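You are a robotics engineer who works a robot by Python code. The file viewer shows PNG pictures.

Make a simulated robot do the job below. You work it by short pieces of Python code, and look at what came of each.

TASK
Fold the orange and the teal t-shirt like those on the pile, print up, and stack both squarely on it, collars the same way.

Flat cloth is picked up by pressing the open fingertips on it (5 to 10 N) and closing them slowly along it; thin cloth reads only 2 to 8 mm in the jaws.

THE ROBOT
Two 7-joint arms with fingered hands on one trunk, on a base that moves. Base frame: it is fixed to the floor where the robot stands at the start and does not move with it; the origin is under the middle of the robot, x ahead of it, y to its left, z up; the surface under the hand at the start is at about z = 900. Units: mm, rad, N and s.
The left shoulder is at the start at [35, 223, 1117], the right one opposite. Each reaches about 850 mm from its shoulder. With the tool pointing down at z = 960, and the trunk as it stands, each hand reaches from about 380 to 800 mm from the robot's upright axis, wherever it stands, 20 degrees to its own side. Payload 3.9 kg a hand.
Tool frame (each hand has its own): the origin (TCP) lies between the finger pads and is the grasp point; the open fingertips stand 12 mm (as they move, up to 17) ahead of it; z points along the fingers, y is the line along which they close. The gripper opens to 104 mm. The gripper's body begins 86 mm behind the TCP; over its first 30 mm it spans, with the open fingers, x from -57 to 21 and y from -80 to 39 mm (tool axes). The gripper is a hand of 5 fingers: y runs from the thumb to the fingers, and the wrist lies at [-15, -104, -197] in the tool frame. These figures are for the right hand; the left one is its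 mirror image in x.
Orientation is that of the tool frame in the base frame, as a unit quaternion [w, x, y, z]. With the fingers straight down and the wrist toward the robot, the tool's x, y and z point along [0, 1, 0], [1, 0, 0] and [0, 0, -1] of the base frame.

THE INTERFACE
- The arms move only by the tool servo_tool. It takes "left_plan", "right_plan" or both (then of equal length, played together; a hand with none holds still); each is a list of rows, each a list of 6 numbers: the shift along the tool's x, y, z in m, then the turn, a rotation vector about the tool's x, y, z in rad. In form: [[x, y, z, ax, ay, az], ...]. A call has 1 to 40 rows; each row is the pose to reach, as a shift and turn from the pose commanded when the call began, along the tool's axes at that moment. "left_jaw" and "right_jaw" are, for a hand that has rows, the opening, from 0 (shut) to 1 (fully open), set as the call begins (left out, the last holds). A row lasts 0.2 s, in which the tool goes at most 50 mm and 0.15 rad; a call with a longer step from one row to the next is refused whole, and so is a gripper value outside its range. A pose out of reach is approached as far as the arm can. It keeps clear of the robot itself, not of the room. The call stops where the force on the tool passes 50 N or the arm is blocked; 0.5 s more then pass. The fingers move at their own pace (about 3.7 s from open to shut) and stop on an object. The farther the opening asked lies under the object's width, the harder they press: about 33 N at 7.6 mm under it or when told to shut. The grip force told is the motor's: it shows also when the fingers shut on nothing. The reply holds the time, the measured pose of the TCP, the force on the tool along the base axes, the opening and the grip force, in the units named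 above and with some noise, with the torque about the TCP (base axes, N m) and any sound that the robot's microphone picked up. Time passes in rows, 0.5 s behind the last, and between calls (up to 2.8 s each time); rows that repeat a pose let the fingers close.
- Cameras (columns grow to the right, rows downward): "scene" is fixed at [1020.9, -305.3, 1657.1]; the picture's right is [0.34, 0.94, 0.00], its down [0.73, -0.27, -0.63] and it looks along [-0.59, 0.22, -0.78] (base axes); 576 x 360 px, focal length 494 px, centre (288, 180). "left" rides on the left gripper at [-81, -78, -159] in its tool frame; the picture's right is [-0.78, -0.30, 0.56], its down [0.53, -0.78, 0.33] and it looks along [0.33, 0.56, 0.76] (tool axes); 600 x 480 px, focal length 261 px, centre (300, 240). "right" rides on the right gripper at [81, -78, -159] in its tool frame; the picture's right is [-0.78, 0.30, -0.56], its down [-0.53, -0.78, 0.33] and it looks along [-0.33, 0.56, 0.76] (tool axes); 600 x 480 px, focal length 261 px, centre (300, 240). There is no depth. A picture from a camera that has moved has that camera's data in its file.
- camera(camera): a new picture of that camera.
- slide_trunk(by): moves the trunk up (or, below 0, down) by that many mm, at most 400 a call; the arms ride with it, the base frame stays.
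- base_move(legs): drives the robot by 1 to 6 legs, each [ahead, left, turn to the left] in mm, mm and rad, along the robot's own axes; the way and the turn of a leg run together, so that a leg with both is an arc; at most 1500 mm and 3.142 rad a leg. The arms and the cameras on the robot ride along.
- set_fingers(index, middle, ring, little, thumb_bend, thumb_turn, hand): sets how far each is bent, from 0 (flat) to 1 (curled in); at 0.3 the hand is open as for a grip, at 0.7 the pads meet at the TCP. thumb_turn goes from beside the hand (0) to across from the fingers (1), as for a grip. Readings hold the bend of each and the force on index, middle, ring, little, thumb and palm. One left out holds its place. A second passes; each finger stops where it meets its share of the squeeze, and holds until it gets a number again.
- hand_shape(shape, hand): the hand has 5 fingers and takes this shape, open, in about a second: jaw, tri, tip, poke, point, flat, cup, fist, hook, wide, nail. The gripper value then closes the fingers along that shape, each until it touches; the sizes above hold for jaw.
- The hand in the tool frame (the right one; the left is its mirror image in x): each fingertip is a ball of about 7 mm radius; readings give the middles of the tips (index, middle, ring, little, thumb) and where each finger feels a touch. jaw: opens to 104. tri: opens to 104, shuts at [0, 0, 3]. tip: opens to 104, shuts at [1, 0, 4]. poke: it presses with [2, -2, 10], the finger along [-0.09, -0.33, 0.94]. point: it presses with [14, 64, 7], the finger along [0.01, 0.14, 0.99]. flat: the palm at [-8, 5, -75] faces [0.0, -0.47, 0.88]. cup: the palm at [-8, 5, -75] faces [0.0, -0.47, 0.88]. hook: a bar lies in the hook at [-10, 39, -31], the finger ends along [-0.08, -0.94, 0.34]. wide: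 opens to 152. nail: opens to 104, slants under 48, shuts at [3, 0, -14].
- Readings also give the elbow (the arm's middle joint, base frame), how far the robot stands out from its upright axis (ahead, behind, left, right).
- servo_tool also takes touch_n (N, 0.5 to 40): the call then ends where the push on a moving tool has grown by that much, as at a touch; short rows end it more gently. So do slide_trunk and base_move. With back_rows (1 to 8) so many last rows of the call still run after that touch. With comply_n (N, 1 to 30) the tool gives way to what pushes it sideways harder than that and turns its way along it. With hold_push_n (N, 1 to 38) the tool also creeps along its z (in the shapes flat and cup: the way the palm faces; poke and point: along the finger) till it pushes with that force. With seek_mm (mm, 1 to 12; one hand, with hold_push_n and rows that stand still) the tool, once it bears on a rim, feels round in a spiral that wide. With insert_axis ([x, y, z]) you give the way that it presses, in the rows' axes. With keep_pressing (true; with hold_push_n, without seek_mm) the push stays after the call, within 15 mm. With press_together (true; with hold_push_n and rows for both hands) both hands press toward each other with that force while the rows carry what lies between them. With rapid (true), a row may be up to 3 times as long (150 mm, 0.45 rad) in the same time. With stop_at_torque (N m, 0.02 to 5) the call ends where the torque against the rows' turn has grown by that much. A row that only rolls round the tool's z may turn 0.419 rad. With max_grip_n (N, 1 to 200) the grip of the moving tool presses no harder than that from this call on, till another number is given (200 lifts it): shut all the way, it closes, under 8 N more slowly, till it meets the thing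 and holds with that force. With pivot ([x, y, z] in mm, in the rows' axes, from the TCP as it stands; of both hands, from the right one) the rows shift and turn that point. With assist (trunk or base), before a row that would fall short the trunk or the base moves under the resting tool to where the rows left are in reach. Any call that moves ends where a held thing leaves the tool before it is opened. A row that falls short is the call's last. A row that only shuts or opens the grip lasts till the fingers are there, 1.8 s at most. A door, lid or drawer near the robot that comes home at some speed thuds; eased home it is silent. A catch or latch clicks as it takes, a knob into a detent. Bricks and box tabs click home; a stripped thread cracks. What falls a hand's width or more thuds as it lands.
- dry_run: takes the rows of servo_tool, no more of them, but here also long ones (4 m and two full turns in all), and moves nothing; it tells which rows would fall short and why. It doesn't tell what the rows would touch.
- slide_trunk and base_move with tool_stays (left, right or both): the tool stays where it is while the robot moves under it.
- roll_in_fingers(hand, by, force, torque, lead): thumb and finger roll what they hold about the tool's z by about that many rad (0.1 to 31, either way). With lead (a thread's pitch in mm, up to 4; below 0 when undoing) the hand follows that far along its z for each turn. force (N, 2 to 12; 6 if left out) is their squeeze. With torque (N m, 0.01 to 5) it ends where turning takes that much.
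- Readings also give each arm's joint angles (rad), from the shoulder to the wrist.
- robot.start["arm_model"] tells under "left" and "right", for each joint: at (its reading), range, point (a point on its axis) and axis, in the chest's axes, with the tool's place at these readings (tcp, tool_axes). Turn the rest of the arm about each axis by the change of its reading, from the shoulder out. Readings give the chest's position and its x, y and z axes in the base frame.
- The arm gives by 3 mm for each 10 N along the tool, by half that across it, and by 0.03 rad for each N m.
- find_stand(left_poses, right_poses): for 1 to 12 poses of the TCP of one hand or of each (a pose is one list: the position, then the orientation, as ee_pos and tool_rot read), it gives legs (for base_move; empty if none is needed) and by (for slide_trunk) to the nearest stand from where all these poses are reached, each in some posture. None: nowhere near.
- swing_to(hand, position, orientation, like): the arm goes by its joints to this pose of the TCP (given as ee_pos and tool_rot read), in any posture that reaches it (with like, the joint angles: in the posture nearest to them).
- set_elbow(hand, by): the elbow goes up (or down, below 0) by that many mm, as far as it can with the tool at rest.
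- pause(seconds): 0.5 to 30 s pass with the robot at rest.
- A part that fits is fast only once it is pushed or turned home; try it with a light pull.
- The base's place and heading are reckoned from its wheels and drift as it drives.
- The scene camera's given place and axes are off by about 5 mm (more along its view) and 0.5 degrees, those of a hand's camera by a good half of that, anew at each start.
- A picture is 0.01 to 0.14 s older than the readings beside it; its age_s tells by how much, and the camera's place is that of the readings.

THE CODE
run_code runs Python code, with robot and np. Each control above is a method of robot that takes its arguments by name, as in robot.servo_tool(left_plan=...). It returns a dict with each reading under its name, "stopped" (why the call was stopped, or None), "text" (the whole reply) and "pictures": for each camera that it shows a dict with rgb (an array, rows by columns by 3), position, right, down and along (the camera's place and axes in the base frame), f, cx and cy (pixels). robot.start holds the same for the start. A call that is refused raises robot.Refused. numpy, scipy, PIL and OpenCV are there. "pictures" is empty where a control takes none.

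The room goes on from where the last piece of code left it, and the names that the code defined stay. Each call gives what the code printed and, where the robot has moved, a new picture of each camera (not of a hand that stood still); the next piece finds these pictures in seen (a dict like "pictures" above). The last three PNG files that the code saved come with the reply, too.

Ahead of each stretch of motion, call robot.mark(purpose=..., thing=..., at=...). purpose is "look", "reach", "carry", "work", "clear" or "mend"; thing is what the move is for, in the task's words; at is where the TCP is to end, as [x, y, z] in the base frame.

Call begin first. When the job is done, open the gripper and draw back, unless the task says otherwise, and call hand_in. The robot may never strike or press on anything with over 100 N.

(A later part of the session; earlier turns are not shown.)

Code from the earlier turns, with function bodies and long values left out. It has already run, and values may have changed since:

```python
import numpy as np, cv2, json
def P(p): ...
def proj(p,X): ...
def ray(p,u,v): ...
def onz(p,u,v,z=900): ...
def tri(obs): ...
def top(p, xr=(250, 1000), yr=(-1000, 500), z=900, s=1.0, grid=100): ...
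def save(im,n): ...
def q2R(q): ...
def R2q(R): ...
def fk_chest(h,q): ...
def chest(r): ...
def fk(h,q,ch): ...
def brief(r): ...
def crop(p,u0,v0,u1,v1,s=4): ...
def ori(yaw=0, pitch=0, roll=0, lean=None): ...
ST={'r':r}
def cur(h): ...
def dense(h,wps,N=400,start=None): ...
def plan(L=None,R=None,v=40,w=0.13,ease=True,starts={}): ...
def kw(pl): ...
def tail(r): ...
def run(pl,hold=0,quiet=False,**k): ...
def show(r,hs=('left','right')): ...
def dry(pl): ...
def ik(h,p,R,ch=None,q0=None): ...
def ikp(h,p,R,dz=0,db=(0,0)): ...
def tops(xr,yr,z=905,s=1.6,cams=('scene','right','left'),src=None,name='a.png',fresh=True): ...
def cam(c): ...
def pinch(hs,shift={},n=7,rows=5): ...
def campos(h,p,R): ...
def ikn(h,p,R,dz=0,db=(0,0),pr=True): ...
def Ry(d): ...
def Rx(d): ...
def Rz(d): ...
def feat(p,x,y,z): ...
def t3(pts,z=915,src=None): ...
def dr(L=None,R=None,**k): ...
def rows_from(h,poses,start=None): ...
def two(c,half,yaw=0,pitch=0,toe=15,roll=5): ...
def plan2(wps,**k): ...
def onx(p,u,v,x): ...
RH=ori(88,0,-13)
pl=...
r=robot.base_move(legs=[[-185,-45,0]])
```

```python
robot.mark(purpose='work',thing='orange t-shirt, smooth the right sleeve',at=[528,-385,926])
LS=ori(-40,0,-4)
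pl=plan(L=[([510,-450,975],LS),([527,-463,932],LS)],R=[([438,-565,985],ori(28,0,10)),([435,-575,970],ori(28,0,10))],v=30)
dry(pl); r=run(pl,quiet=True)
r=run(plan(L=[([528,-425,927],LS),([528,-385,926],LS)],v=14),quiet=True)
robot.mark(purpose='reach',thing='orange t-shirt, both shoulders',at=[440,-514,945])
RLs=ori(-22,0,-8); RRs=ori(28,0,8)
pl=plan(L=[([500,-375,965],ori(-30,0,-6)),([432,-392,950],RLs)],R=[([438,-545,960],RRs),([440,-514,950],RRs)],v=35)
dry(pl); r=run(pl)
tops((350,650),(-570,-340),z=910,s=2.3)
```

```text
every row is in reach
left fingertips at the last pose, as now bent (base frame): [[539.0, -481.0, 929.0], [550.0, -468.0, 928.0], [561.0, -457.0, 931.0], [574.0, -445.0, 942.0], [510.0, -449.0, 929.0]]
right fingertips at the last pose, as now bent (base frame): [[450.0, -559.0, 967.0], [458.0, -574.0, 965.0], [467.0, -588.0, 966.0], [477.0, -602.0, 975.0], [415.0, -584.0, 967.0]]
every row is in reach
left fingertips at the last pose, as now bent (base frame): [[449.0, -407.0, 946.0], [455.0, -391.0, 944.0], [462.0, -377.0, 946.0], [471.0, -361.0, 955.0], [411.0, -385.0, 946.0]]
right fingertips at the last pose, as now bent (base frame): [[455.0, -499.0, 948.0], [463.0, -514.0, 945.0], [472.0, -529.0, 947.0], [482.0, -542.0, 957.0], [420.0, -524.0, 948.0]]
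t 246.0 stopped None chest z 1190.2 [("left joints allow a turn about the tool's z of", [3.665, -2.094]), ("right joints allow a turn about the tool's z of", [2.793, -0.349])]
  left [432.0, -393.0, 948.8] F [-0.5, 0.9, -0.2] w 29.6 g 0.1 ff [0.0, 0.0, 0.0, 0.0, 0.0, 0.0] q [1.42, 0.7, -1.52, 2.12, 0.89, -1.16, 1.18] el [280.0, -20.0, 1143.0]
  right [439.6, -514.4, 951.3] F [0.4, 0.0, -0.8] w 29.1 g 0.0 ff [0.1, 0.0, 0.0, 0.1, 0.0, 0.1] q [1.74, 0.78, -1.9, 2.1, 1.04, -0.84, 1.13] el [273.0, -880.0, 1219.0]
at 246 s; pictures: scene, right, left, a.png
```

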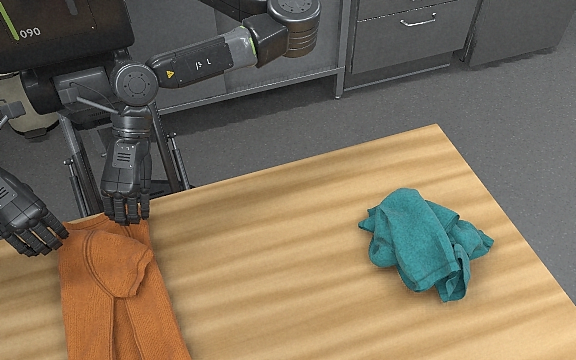

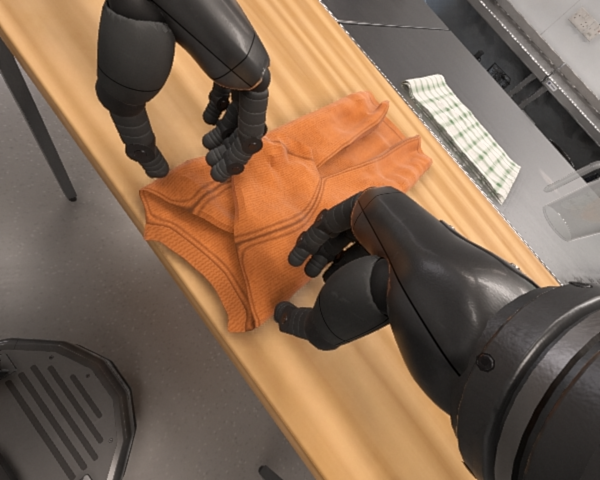

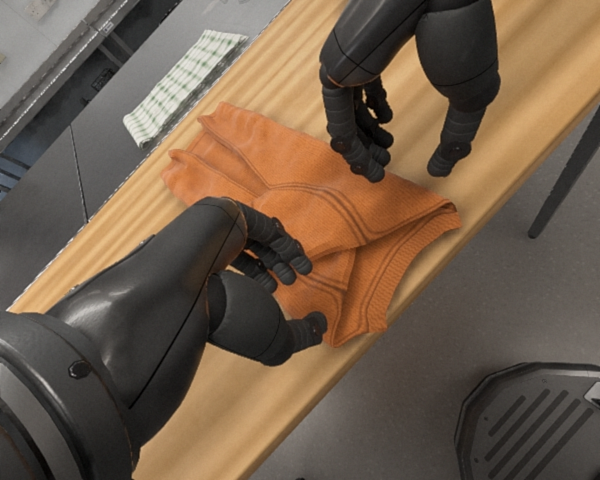

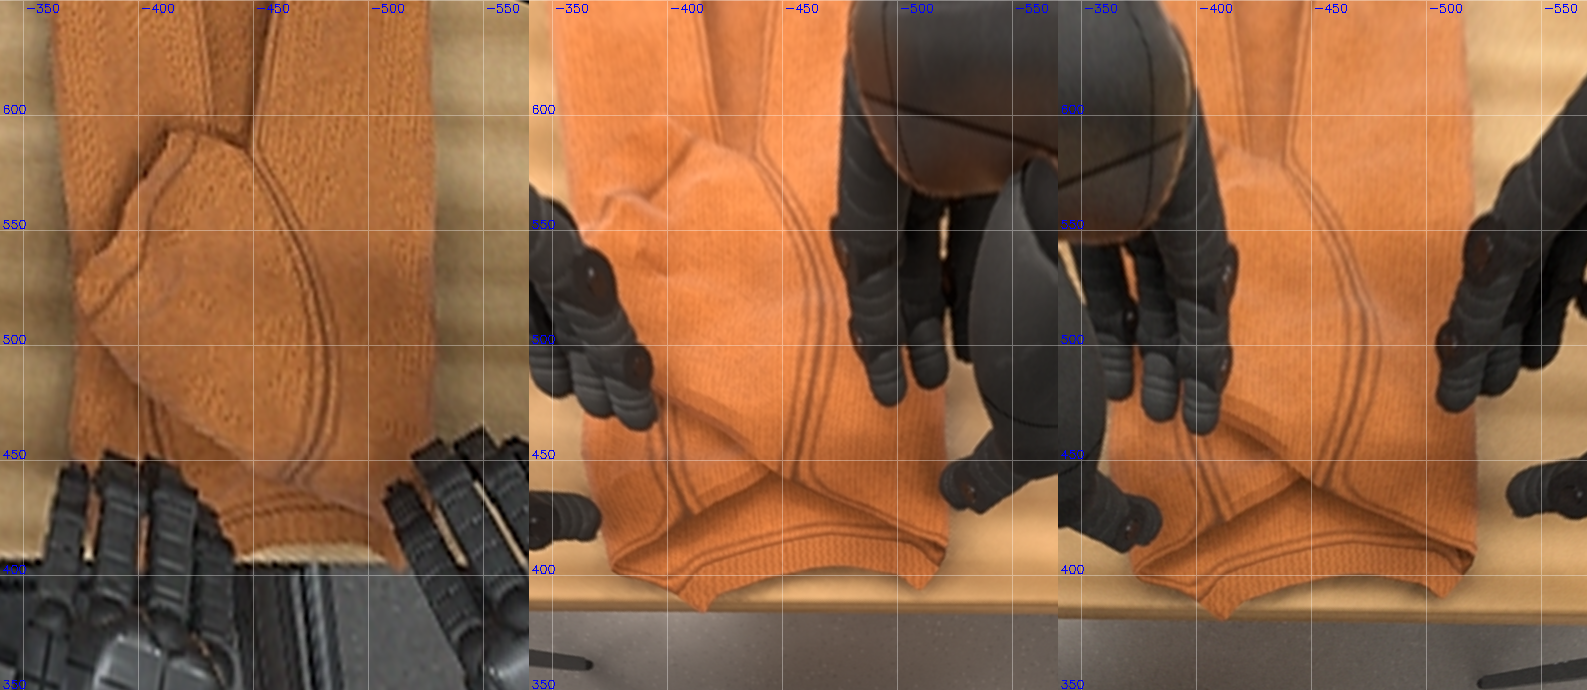

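```python
r=run(plan(L=[([434,-389,922],RLs)],R=[([444,-501,922],RRs)],v=18),quiet=True)
robot.mark(purpose='work',thing='orange t-shirt, fold in half',at=[748,-484,938])
pinch(('left','right'),dict(left=8,right=8),n=7.5,rows=5)
pl=plan(L=[([470,-387,955],Ry(3)@RLs),([538,-380,1024],Ry(8)@RLs)],R=[([479,-497,955],Ry(3)@RRs),([546,-497,1024],Ry(8)@RRs)],v=28)
r=run(pl)
```

```text
t 248.4 stopped None chest z 1190.3 [('left_mean force', [-0.17, 1.44, 3.92]), ('right_mean force', [0.61, -0.7, 3.58]), ("left joints allow a turn about the tool's z of", [3.665, -2.094]), ("right joints allow a turn about the tool's z of", [2.094, -0.349])]
  left [433.5, -390.7, 914.7] F [0.3, 2.5, 7.5] w 29.6 g 0.0 ff [0.0, 0.0, 0.0, 0.0, 0.1, 0.1] q [1.34, 0.71, -1.55, 2.09, 0.8, -1.1, 1.18] el [274.0, -19.0, 1122.0]
  right [444.1, -500.3, 915.0] F [0.5, -1.6, 6.2] w 29.3 g 0.1 ff [0.1, 0.0, 0.0, 0.1, 0.0, 0.1] q [1.64, 0.72, -1.9, 2.05, 0.9, -0.84, 1.2] el [288.0, -864.0, 1195.0]
t 250.3 stopped None chest z 1190.2 [('left_mean force', [0.16, 0.26, 7.54]), ('right_mean force', [1.88, 0.93, 7.39]), ("left joints allow a turn about the tool's z of", [3.665, -2.094]), ("right joints allow a turn about the tool's z of", [2.269, -0.349])]
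  left [440.9, -394.1, 914.6] F [0.3, -0.4, 5.5] w 0.0 g 32.9 ff [0.1, 0.1, 0.0, 0.0, 0.0, 0.0] q [1.34, 0.69, -1.55, 2.06, 0.81, -1.1, 1.16] el [278.0, -23.0, 1122.0]
  right [451.5, -495.5, 914.8] F [1.7, 0.0, 7.5] w 0.0 g 33.2 ff [0.1, 0.1, 0.1, 0.1, 0.1, 0.1] q [1.64, 0.7, -1.89, 2.02, 0.91, -0.83, 1.19] el [292.0, -859.0, 1194.0]
t 252.4 stopped None chest z 1189.1 [("left joints allow a turn about the tool's z of", [1.745, -2.269]), ("right joints allow a turn about the tool's z of", [2.269, -1.571])]
  left [537.6, -379.6, 1020.9] F [-0.9, 0.7, -0.2] w 0.0 g 3.2 ff [0.1, 0.0, 0.0, 0.0, 0.0, 0.0] q [1.58, 0.57, -1.42, 1.6, 1.37, -1.2, 0.74] el [309.0, -56.9, 1185.0]
  right [545.6, -496.8, 1019.1] F [0.0, 0.1, -1.0] w 0.0 g 32.7 ff [0.0, 0.1, 0.0, 0.0, 0.0, 0.1] q [1.82, 0.56, -1.78, 1.54, 1.66, -0.94, 0.59] el [311.0, -819.0, 1246.0]
at 253 s; pictures: scene, right, left
```

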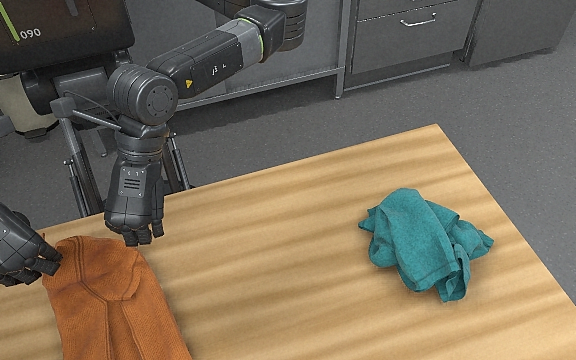

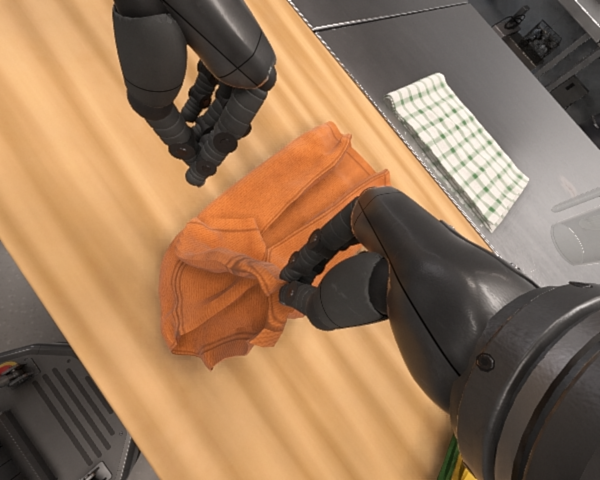

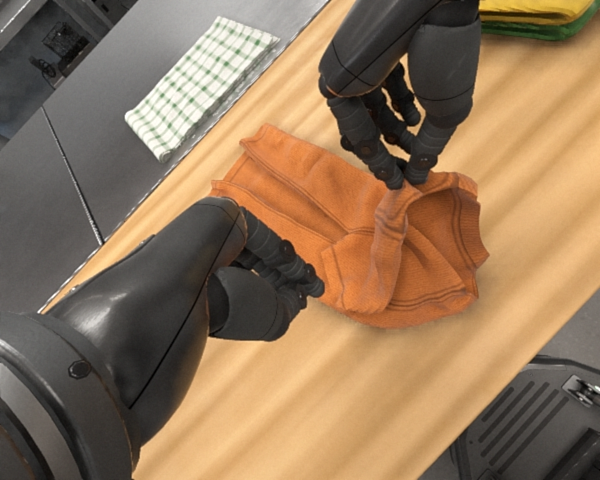

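```python
robot.mark(purpose='mend',thing='orange t-shirt, left shoulder',at=[440,-390,950])
pl=plan(L=[([475,-383,975],Ry(3)@RLs),([436,-385,958],RLs)],R=[([480,-501,960],Ry(3)@RRs),([447,-503,924],RRs)],v=22)
r=run(pl,left_jaw=0.33)
tops((350,650),(-570,-340),z=910,s=2.3)
```

```text
t 255.1 stopped None chest z 1189.7 [("left joints allow a turn about the tool's z of", [3.665, -2.094]), ("right joints allow a turn about the tool's z of", [2.269, -0.349])]
  left [435.9, -384.7, 957.4] F [-0.8, 0.3, 0.2] w 35.0 g 0.0 ff [0.0, 0.0, 0.0, 0.0, 0.1, 0.0] q [1.43, 0.73, -1.51, 2.12, 0.92, -1.16, 1.15] el [276.0, -14.0, 1148.0]
  right [447.1, -503.2, 924.0] F [0.8, 0.2, -0.4] w 0.0 g 32.9 ff [0.1, 0.0, 0.0, 0.0, 0.1, 0.0] q [1.68, 0.73, -1.91, 2.05, 0.95, -0.81, 1.18] el [284.9, -868.0, 1204.0]
at 255 s; pictures: scene, right, left, a.png
```

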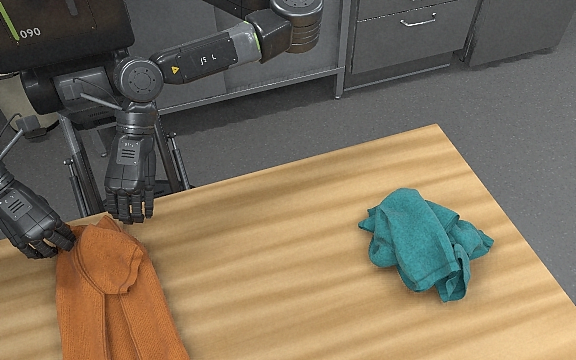

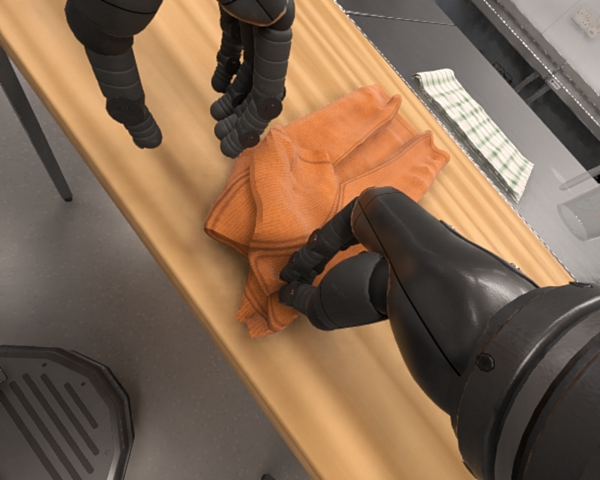

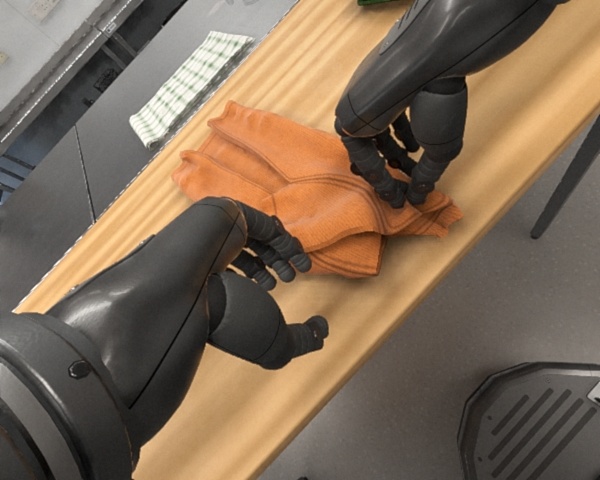

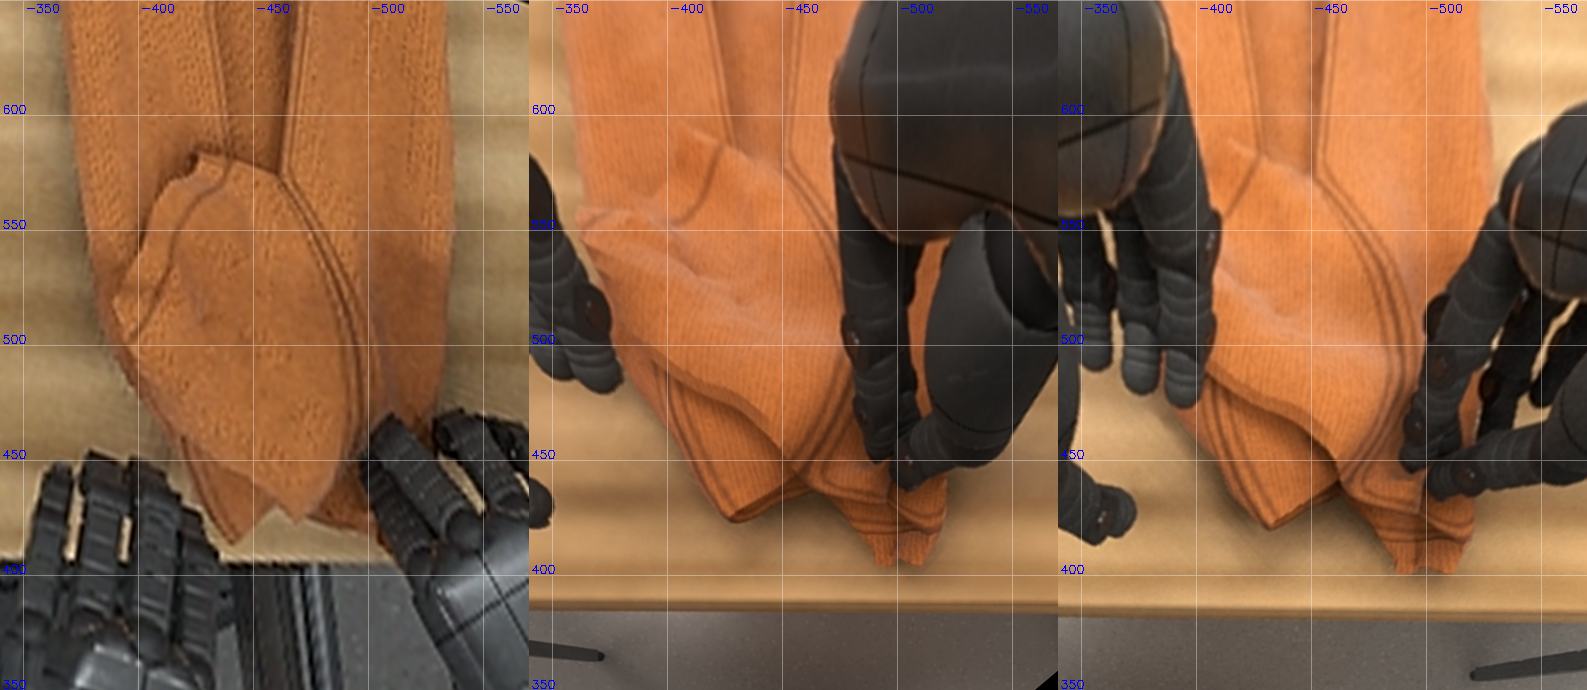

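```python
p15={c:cam(c) for c in('scene','right','left')}
save(np.hstack([crop(p15['right'],190,170,330,345,5),crop(p15['left'],295,150,470,325,5)]),'a.png')
```

```text
at 255 s; pictures: a.png
```

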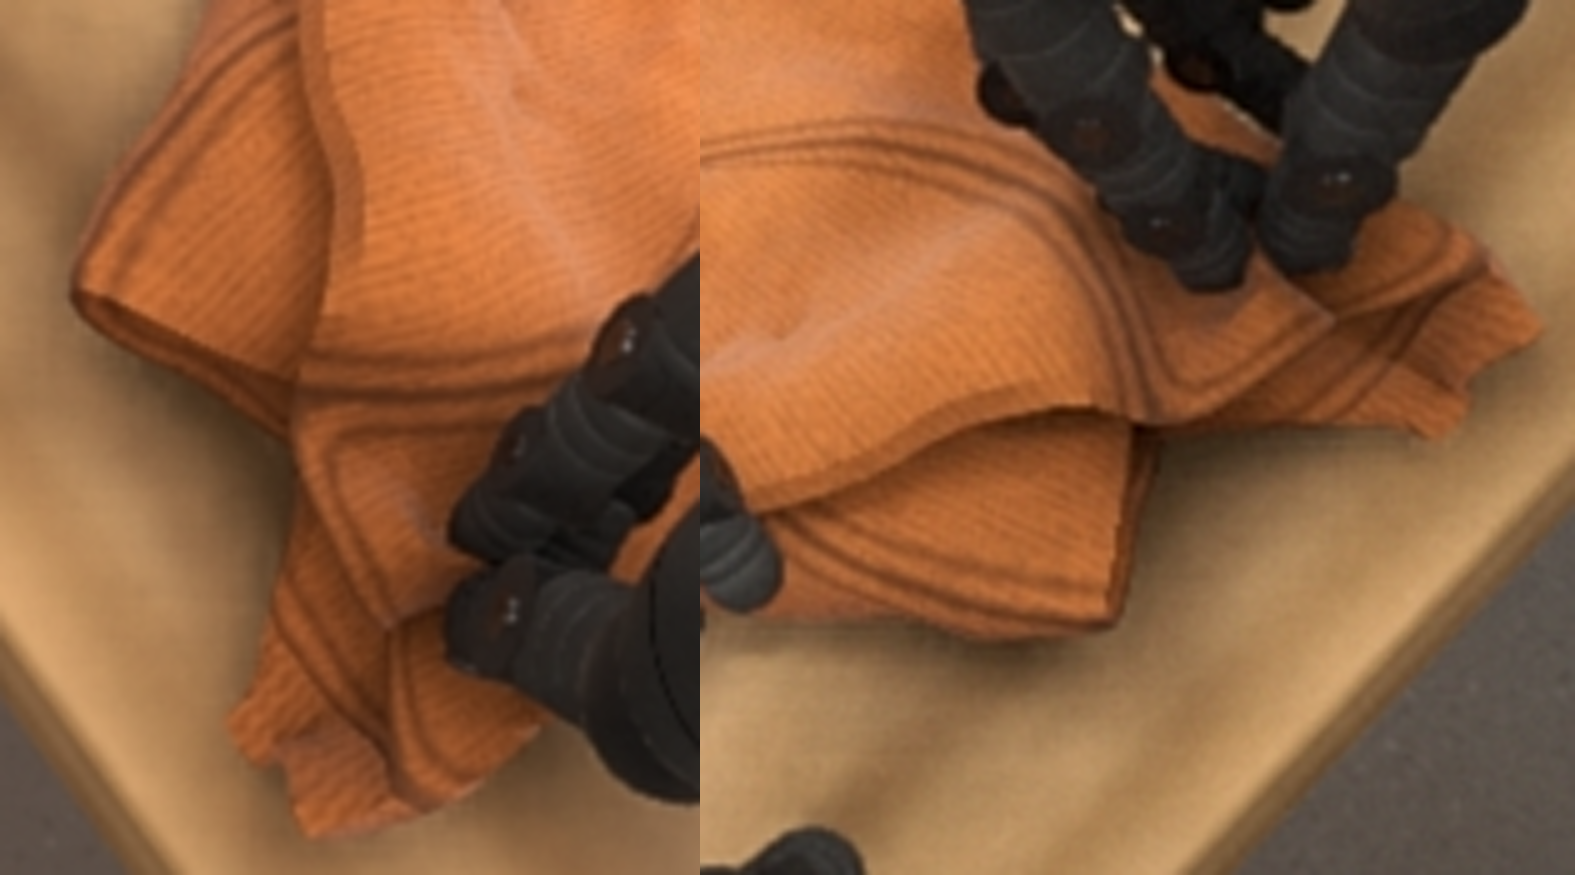

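```python
RL2=ori(-30,0,-10); RR2=ori(28,0,22)
pl=plan(L=[([434,-420,950],RL2),([435,-427,922],RL2)],R=[([447,-504,924],ori(28,0,17)),([447,-505,925],RR2)],v=16,w=0.08)
dry(pl); r=run(pl,quiet=True,left_jaw=0.31)
pinch(('left',),dict(left=0),n=8.5,rows=6)
r=run(plan(L=[([436,-412,940],RL2)],R=[([447,-506,938],ori(28,0,18))],v=12),hold=2)
if r['left_gripper_force']>20 and r['right_gripper_force']>20:
    r=run(plan(L=[([432,-345,950],ori(-22,0,-8))],R=[([445,-520,950],RRs)],v=18))
tops((350,650),(-570,-300),z=925,s=2)
```

```text
every row is in reach
left fingertips at the last pose, as now bent (base frame): [[453.0, -445.0, 920.0], [461.0, -430.0, 917.0], [471.0, -416.0, 917.0], [481.0, -402.0, 927.0], [414.0, -415.0, 919.0]]
right fingertips at the last pose, as now bent (base frame): [[447.0, -495.0, 923.0], [453.0, -506.0, 919.0], [458.0, -527.0, 914.0], [470.0, -543.0, 920.0], [438.0, -506.0, 923.0]]
t 258.1 stopped None chest z 1190.8 [('left_mean force', [-0.36, 1.28, 4.15]), ('right_mean force', [0.81, 0.3, -0.23]), ("left joints allow a turn about the tool's z of", [3.491, -2.269])]
  left [435.7, -428.6, 915.8] F [0.0, 2.2, 8.2] w 33.4 g 0.0 ff [0.0, 0.0, 0.0, 0.0, 0.1, 0.1] q [1.35, 0.63, -1.55, 2.01, 0.88, -1.01, 1.04] el [290.0, -40.0, 1121.0]
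t 261.8 stopped None chest z 1190.8 [('left_mean force', [0.62, -0.35, 8.41]), ('right_mean force', [0.44, 0.22, -0.34]), ("left joints allow a turn about the tool's z of", [3.491, -2.269])]
  left [435.7, -429.9, 915.2] F [0.3, -0.5, 9.4] w 0.0 g 33.4 ff [0.1, 0.1, 0.0, 0.1, 0.0, 0.0] q [1.35, 0.62, -1.55, 2.0, 0.88, -1.01, 1.04] el [290.0, -41.0, 1121.0]
t 263.1 stopped None chest z 1190.7 [('left_mean force', [-0.53, 0.51, -0.25]), ('right_mean force', [0.31, 0.21, -0.8]), ("left joints allow a turn about the tool's z of", [3.491, -2.269]), ("right joints allow a turn about the tool's z of", [2.443, -0.175])]
  left [435.1, -411.4, 935.5] F [-0.5, 0.5, -0.3] w 0.0 g 33.0 ff [0.0, 0.0, 0.0, 0.0, 0.0, 0.1] q [1.38, 0.68, -1.52, 2.04, 0.97, -1.03, 1.0] el [282.0, -25.0, 1134.0]
  right [446.8, -505.4, 937.9] F [0.4, 0.3, -0.8] w 0.0 g 32.9 ff [0.0, 0.1, 0.0, 0.1, 0.0, 0.0] q [1.68, 0.81, -1.9, 2.01, 1.15, -0.65, 1.04] el [268.0, -888.0, 1202.0]
t 264.5 stopped None chest z 1189.7 [("left joints allow a turn about the tool's z of", [3.665, -2.094]), ("right joints allow a turn about the tool's z of", [2.269, -0.349])]
  left [431.6, -344.9, 949.9] F [-0.5, -0.5, -0.1] w 0.0 g 33.2 ff [0.0, 0.0, 0.0, 0.1, 0.0, 0.0] q [1.41, 0.86, -1.51, 2.16, 0.96, -1.09, 1.07] el [246.0, 19.0, 1148.0]
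  right [445.1, -519.6, 949.8] F [0.3, 1.3, -0.4] w 0.0 g 32.6 ff [0.1, 0.1, 0.1, 0.1, 0.0, 0.0] q [1.76, 0.78, -1.92, 2.09, 1.04, -0.82, 1.12] el [272.0, -881.0, 1223.0]
at 265 s; pictures: scene, right, left, a.png
```

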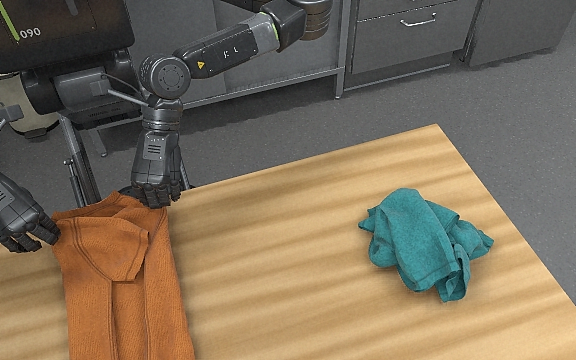

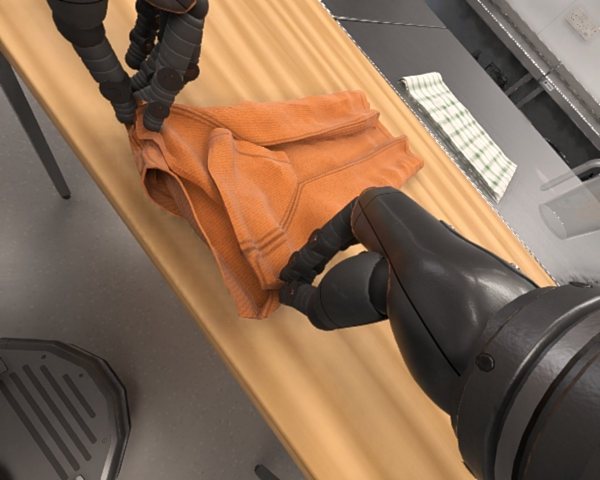

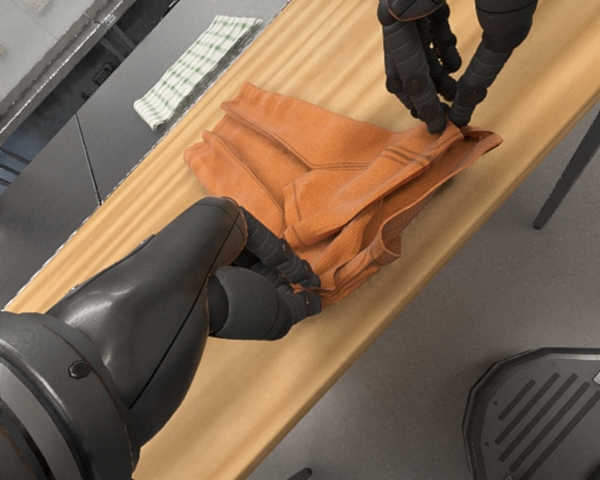

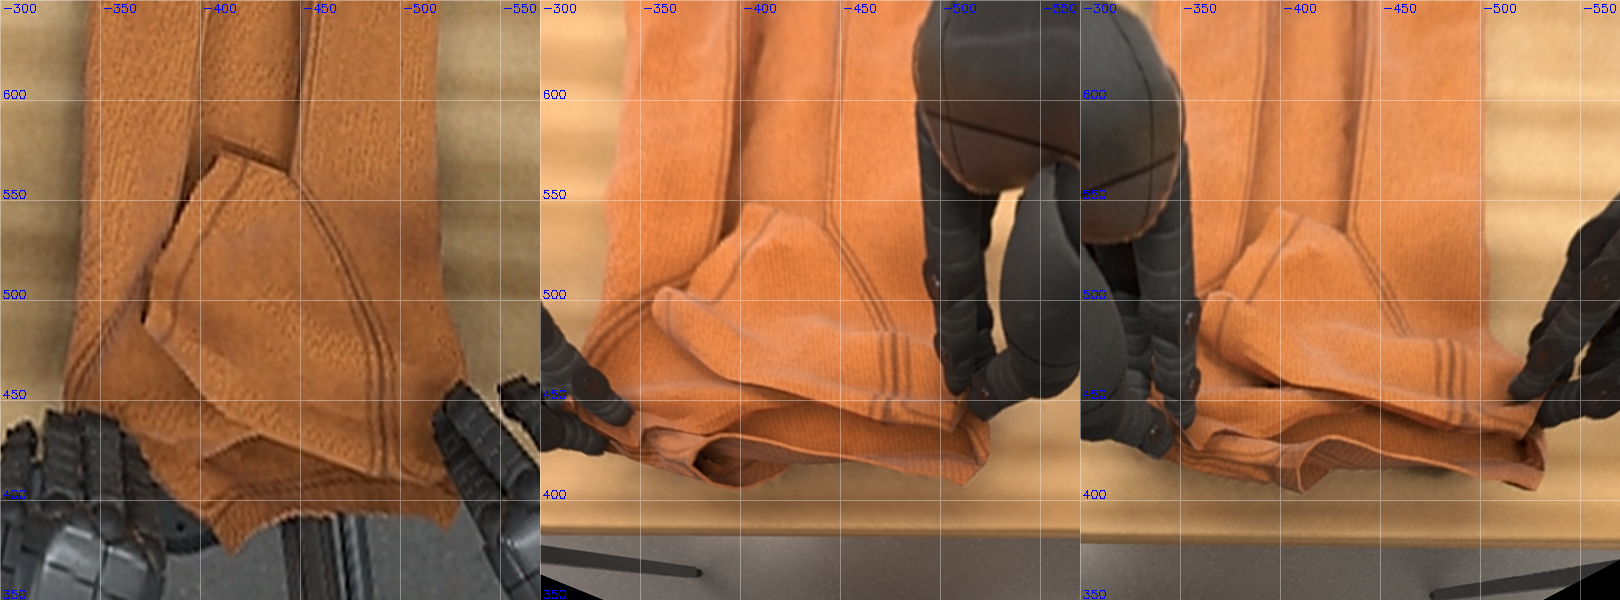

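```python
robot.mark(purpose='work',thing='orange t-shirt, fold in half',at=[742,-492,938])
pl=plan(L=[([460,-352,972],Ry(3)@RLs),([528,-360,1026],Ry(8)@RLs)],R=[([472,-510,972],Ry(3)@RRs),([536,-497,1026],Ry(8)@RRs)],v=25)
r=run(pl)
if r['left_gripper_force']>20 and r['right_gripper_force']>20:
    r=robot.base_move(legs=[[150,0,0]]); ST['r']=r; show(r); print(r['robot x, y, heading'],r['stopped'])
tops((500,880),(-570,-280),z=910,s=1.8)
```

```text
t 267.0 stopped None chest z 1190.2 [("left joints allow a turn about the tool's z of", [1.92, -2.269]), ("right joints allow a turn about the tool's z of", [2.269, -1.745])]
  left [527.8, -359.4, 1026.4] F [-0.9, 0.6, -0.3] w 0.0 g 33.3 ff [0.0, 0.1, 0.0, 0.0, 0.0, 0.0] q [1.57, 0.63, -1.4, 1.66, 1.38, -1.21, 0.72] el [297.0, -38.0, 1185.0]
  right [535.6, -497.0, 1026.0] F [0.6, 0.0, -1.0] w 0.0 g 32.8 ff [0.1, 0.0, 0.0, 0.1, 0.0, 0.0] q [1.84, 0.58, -1.8, 1.59, 1.66, -0.92, 0.62] el [307.0, -825.0, 1254.0]
t 269.2 stopped None chest z 1190.2 []
  left [672.9, -355.1, 1026.8] F [-0.7, 0.8, -0.3] w 0.0 g 33.5 ff [0.0, 0.0, 0.0, 0.1, 0.1, 0.0] q [1.57, 0.63, -1.4, 1.66, 1.38, -1.21, 0.73] el [440.9, -34.0, 1186.0]
  right [681.2, -492.2, 1026.0] F [0.5, 0.0, -0.9] w 0.0 g 33.2 ff [0.0, 0.0, 0.0, 0.0, 0.0, 0.0] q [1.84, 0.58, -1.8, 1.59, 1.66, -0.92, 0.62] el [454.0, -821.0, 1254.0]
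[147.5, -439.7, 0.012] None
at 270 s; pictures: scene, right, left, a.png
```

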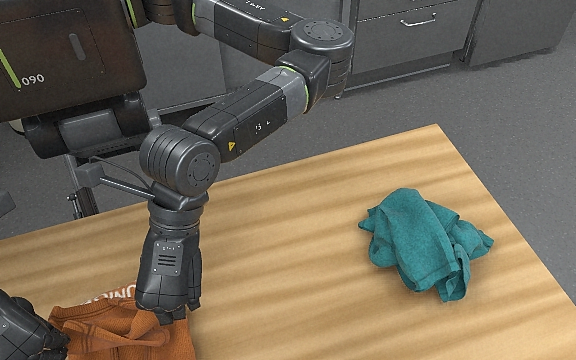

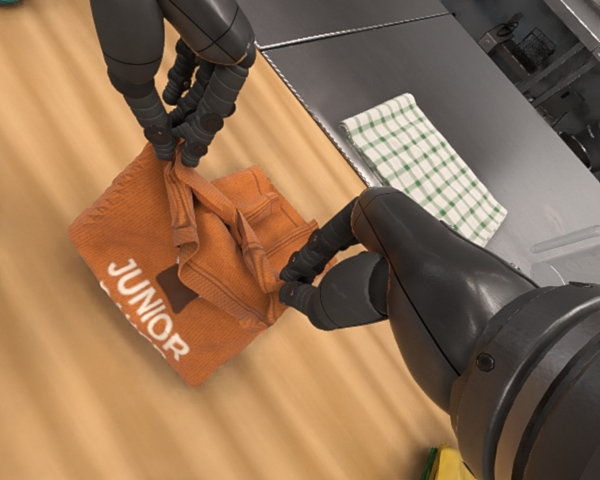

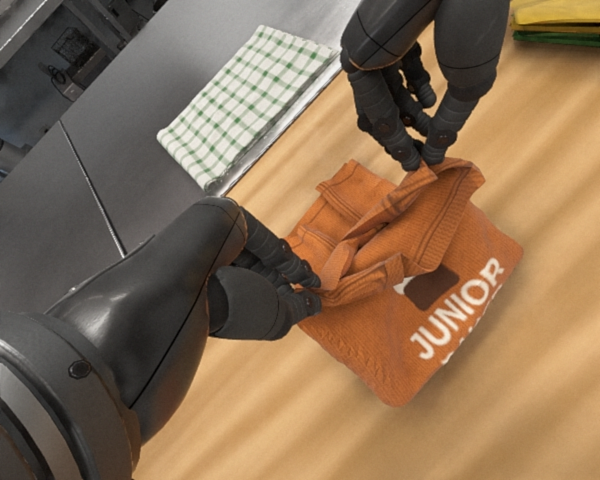

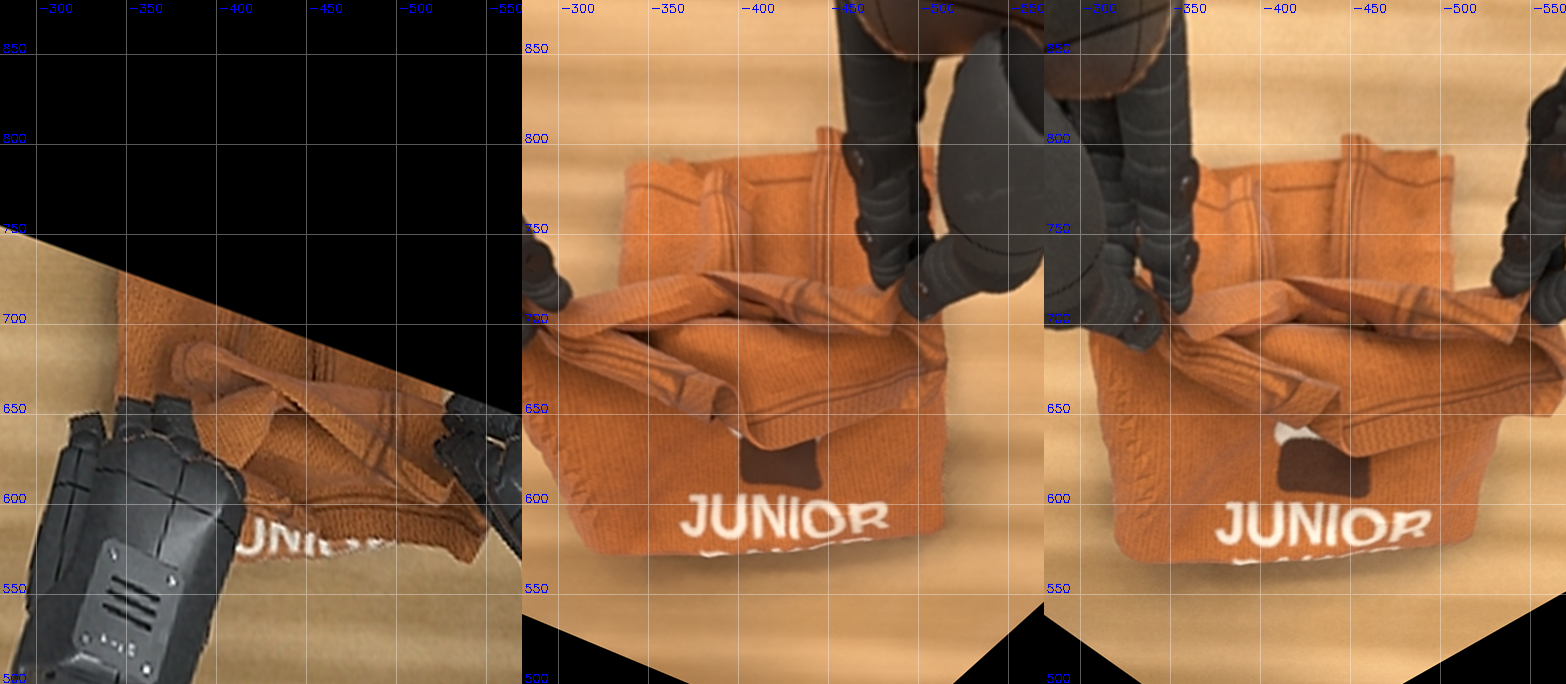

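```python
pl=plan(L=[([704,-364,990],Ry(14)@RLs),([724,-371,943],Ry(20)@RLs)],R=[([707,-491,990],Ry(14)@RRs),([724,-490,943],Ry(20)@RRs)],v=20)
dry(pl); r=run(pl)
tops((520,840),(-570,-280),z=920,s=1.8)
```

```text
every row is in reach
left fingertips at the last pose, as now bent (base frame): [[726.0, -381.0, 938.0], [729.0, -360.0, 936.0], [732.0, -346.0, 935.0], [743.0, -332.0, 943.0], [716.0, -370.0, 942.0]]
right fingertips at the last pose, as now bent (base frame): [[724.0, -481.0, 939.0], [729.0, -493.0, 936.0], [734.0, -514.0, 934.0], [748.0, -528.0, 940.0], [716.0, -493.0, 943.0]]
t 275.1 stopped None chest z 1190.0 [("left joints allow a turn about the tool's z of", [1.047, -1.571]), ("right joints allow a turn about the tool's z of", [1.571, -0.873])]
  left [723.9, -371.2, 942.7] F [-0.5, 0.9, -0.1] w 0.0 g 32.8 ff [0.1, 0.0, 0.0, 0.0, 0.0, 0.0] q [1.45, 0.4, -1.41, 1.16, 1.51, -1.22, 0.44] el [473.0, -104.0, 1145.0]
  right [723.7, -490.2, 943.1] F [0.4, -0.2, -0.4] w 0.0 g 33.1 ff [0.0, 0.1, 0.0, 0.0, 0.0, 0.1] q [1.63, 0.39, -1.77, 1.13, 1.87, -1.02, 0.3] el [486.0, -765.0, 1195.0]
at 276 s; pictures: scene, right, left, a.png
```

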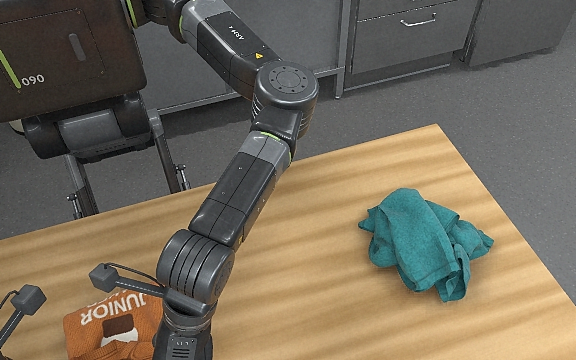

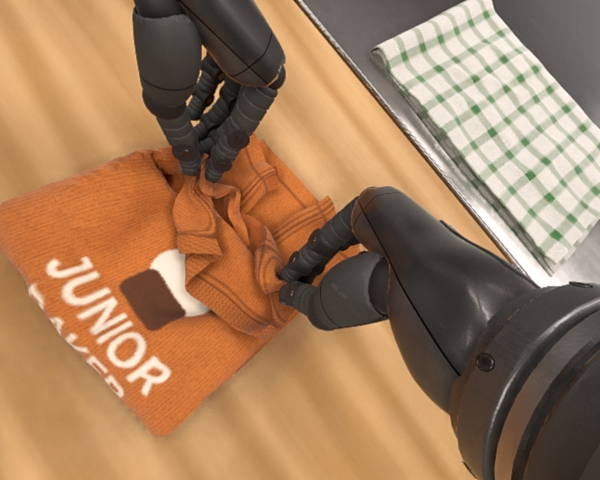

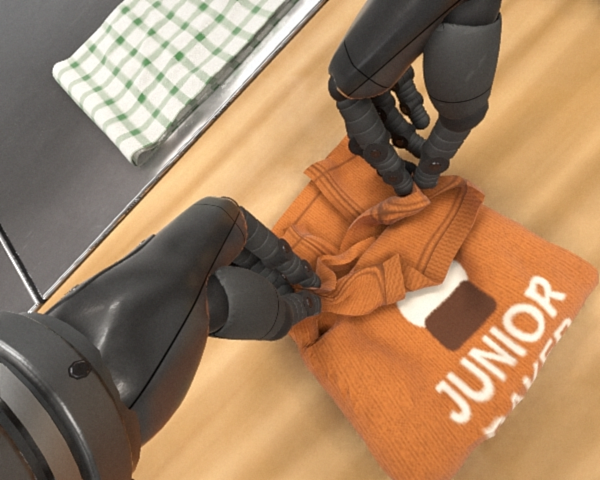

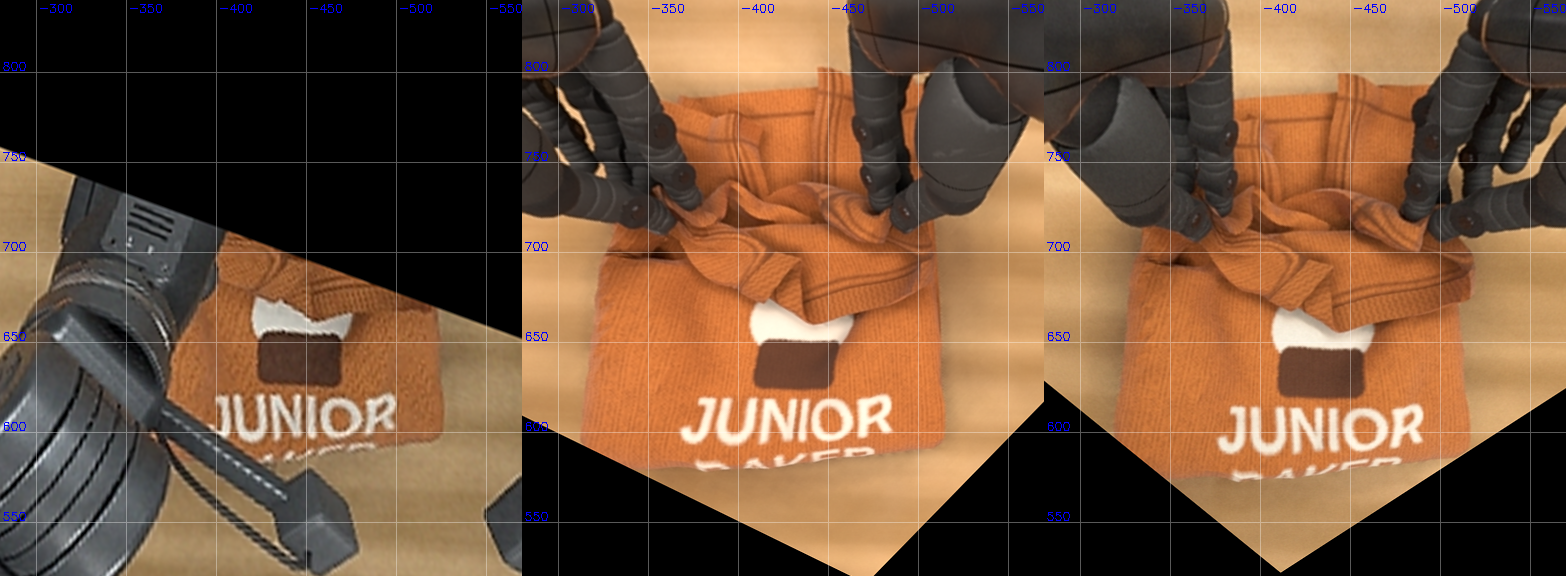

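```python
robot.mark(purpose='clear',thing='orange t-shirt, collar end',at=[795,-487,985])
pl=plan(L=[([736,-372,938],Ry(16)@RLs),([790,-374,933],Ry(0)@RLs),([800,-368,978],Ry(-6)@RLs)],R=[([736,-489,938],Ry(16)@RRs),([792,-486,933],Ry(0)@RRs),([802,-490,978],Ry(-6)@RRs)],v=8)
dry(pl); r=run(pl,left_jaw=0.25,right_jaw=0.25,quiet=True)
r=run(plan(L=[([730,-345,1010],RLs)],R=[([732,-512,1010],RRs)],v=35))
tops((520,840),(-570,-280),z=920,s=1.8)
```

```text
every row is in reach
left fingertips at the last pose, as now bent (base frame): [[804.0, -378.0, 975.0], [807.0, -357.0, 974.0], [811.0, -343.0, 975.0], [817.0, -329.0, 986.0], [793.0, -367.0, 974.0]]
right fingertips at the last pose, as now bent (base frame): [[804.0, -481.0, 974.0], [810.0, -492.0, 974.0], [815.0, -514.0, 974.0], [824.0, -528.0, 986.0], [795.0, -493.0, 974.0]]
t 281.5 stopped None chest z 1191.4 [("left joints allow a turn about the tool's z of", [1.571, -2.269]), ("right joints allow a turn about the tool's z of", [2.269, -1.396])]
  left [730.0, -344.6, 1009.3] F [-0.4, 0.8, -0.3] w 27.0 g 0.1 ff [0.0, 0.0, 0.1, 0.0, 0.0, 0.1] q [1.53, 0.61, -1.43, 1.54, 1.27, -1.06, 0.62] el [446.0, -42.0, 1175.0]
  right [732.0, -512.3, 1009.9] F [0.7, -0.3, -0.9] w 28.5 g 0.0 ff [0.1, 0.1, 0.1, 0.0, 0.1, 0.0] q [1.8, 0.58, -1.84, 1.51, 1.54, -0.79, 0.56] el [456.0, -822.0, 1243.0]
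at 282 s; pictures: scene, right, left, a.png
```

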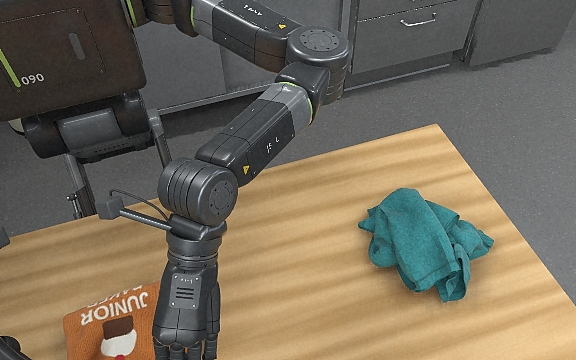

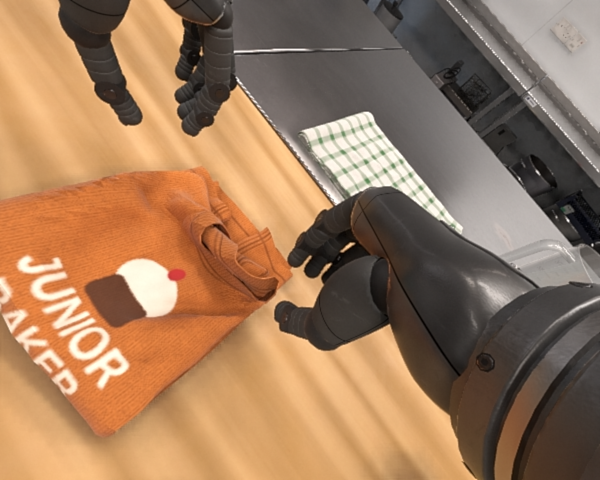

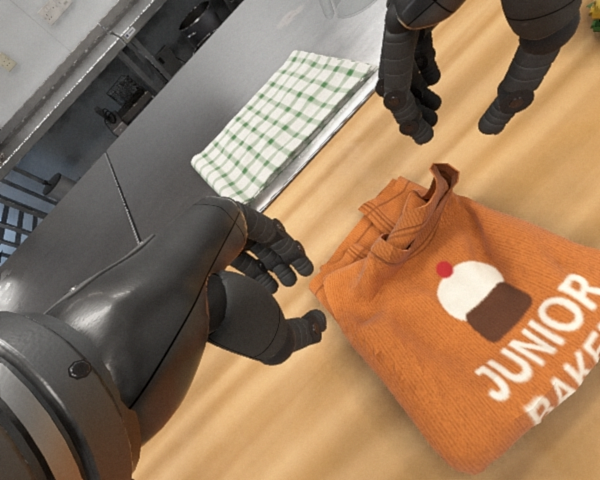

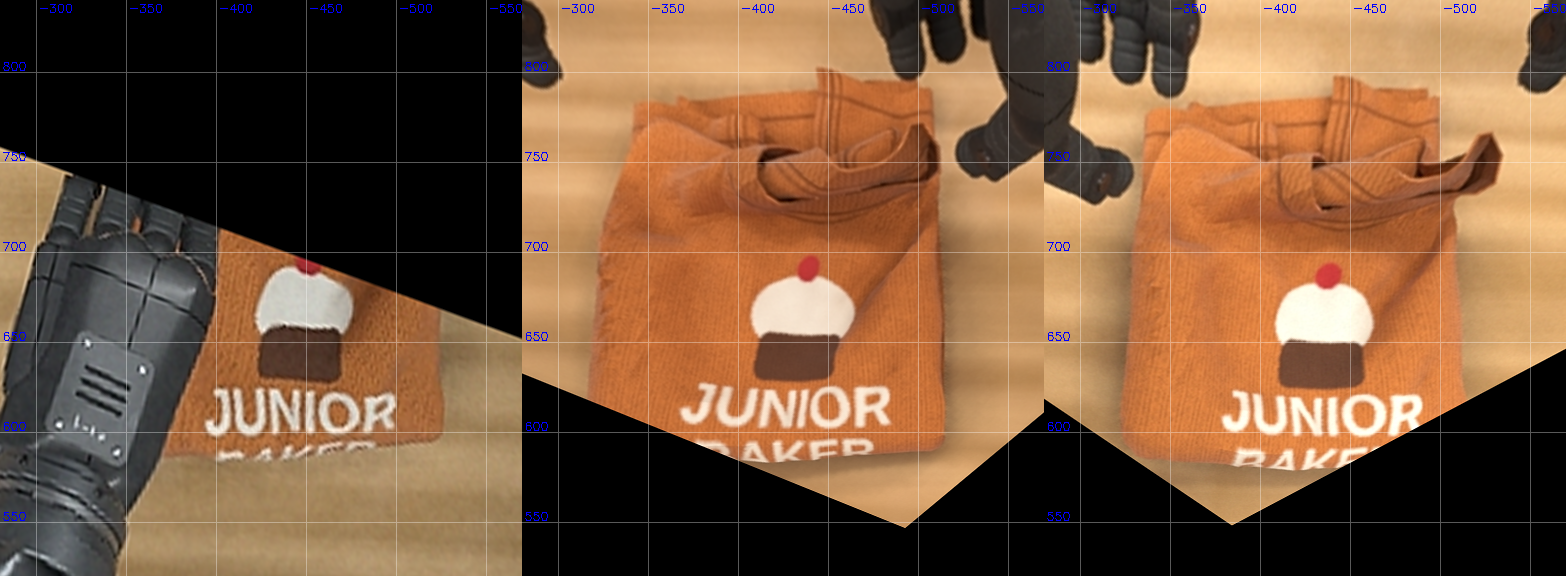

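```python
p16={c:cam(c) for c in('scene','right','left')}
save(np.hstack([crop(p16['right'],150,160,310,320,5),crop(p16['left'],310,150,470,310,5)]),'a.png')
print('R tip',tri([(p16['right'],277,281),(p16['left'],435,165)]),tri([(p16['right'],262,300),(p16['left'],459,174)]))
print('L tip',tri([(p16['right'],200,211),(p16['left'],372,247)]))
print('cherry',tri([(p16['right'],177,274),(p16['left'],445,269)]))
print('J',tri([(p16['right'],31,258),(p16['left'],479,372)]))
```

```text
R tip (array([ 743.48050401, -500.22454192,  966.04708682]), [[-2.1, 1.4], [-1.9, -1.7]]) (array([ 724.43039888, -505.31288635,  958.6723584 ]), [[-2.2, 1.5], [-2.1, -1.6]])
L tip (array([ 731.92168025, -407.85511109,  961.55015268]), [[2.4, -1.7], [2.4, 1.9]])
cherry (array([ 689.05541765, -438.54325688,  920.64190484]), [[-2.4, 1.4], [-2.2, -1.8]])
J (array([ 619.6631731 , -385.1300648 ,  949.60677338]), [[6.3, -2.5], [5.3, 4.2]])
at 282 s; pictures: a.png
```

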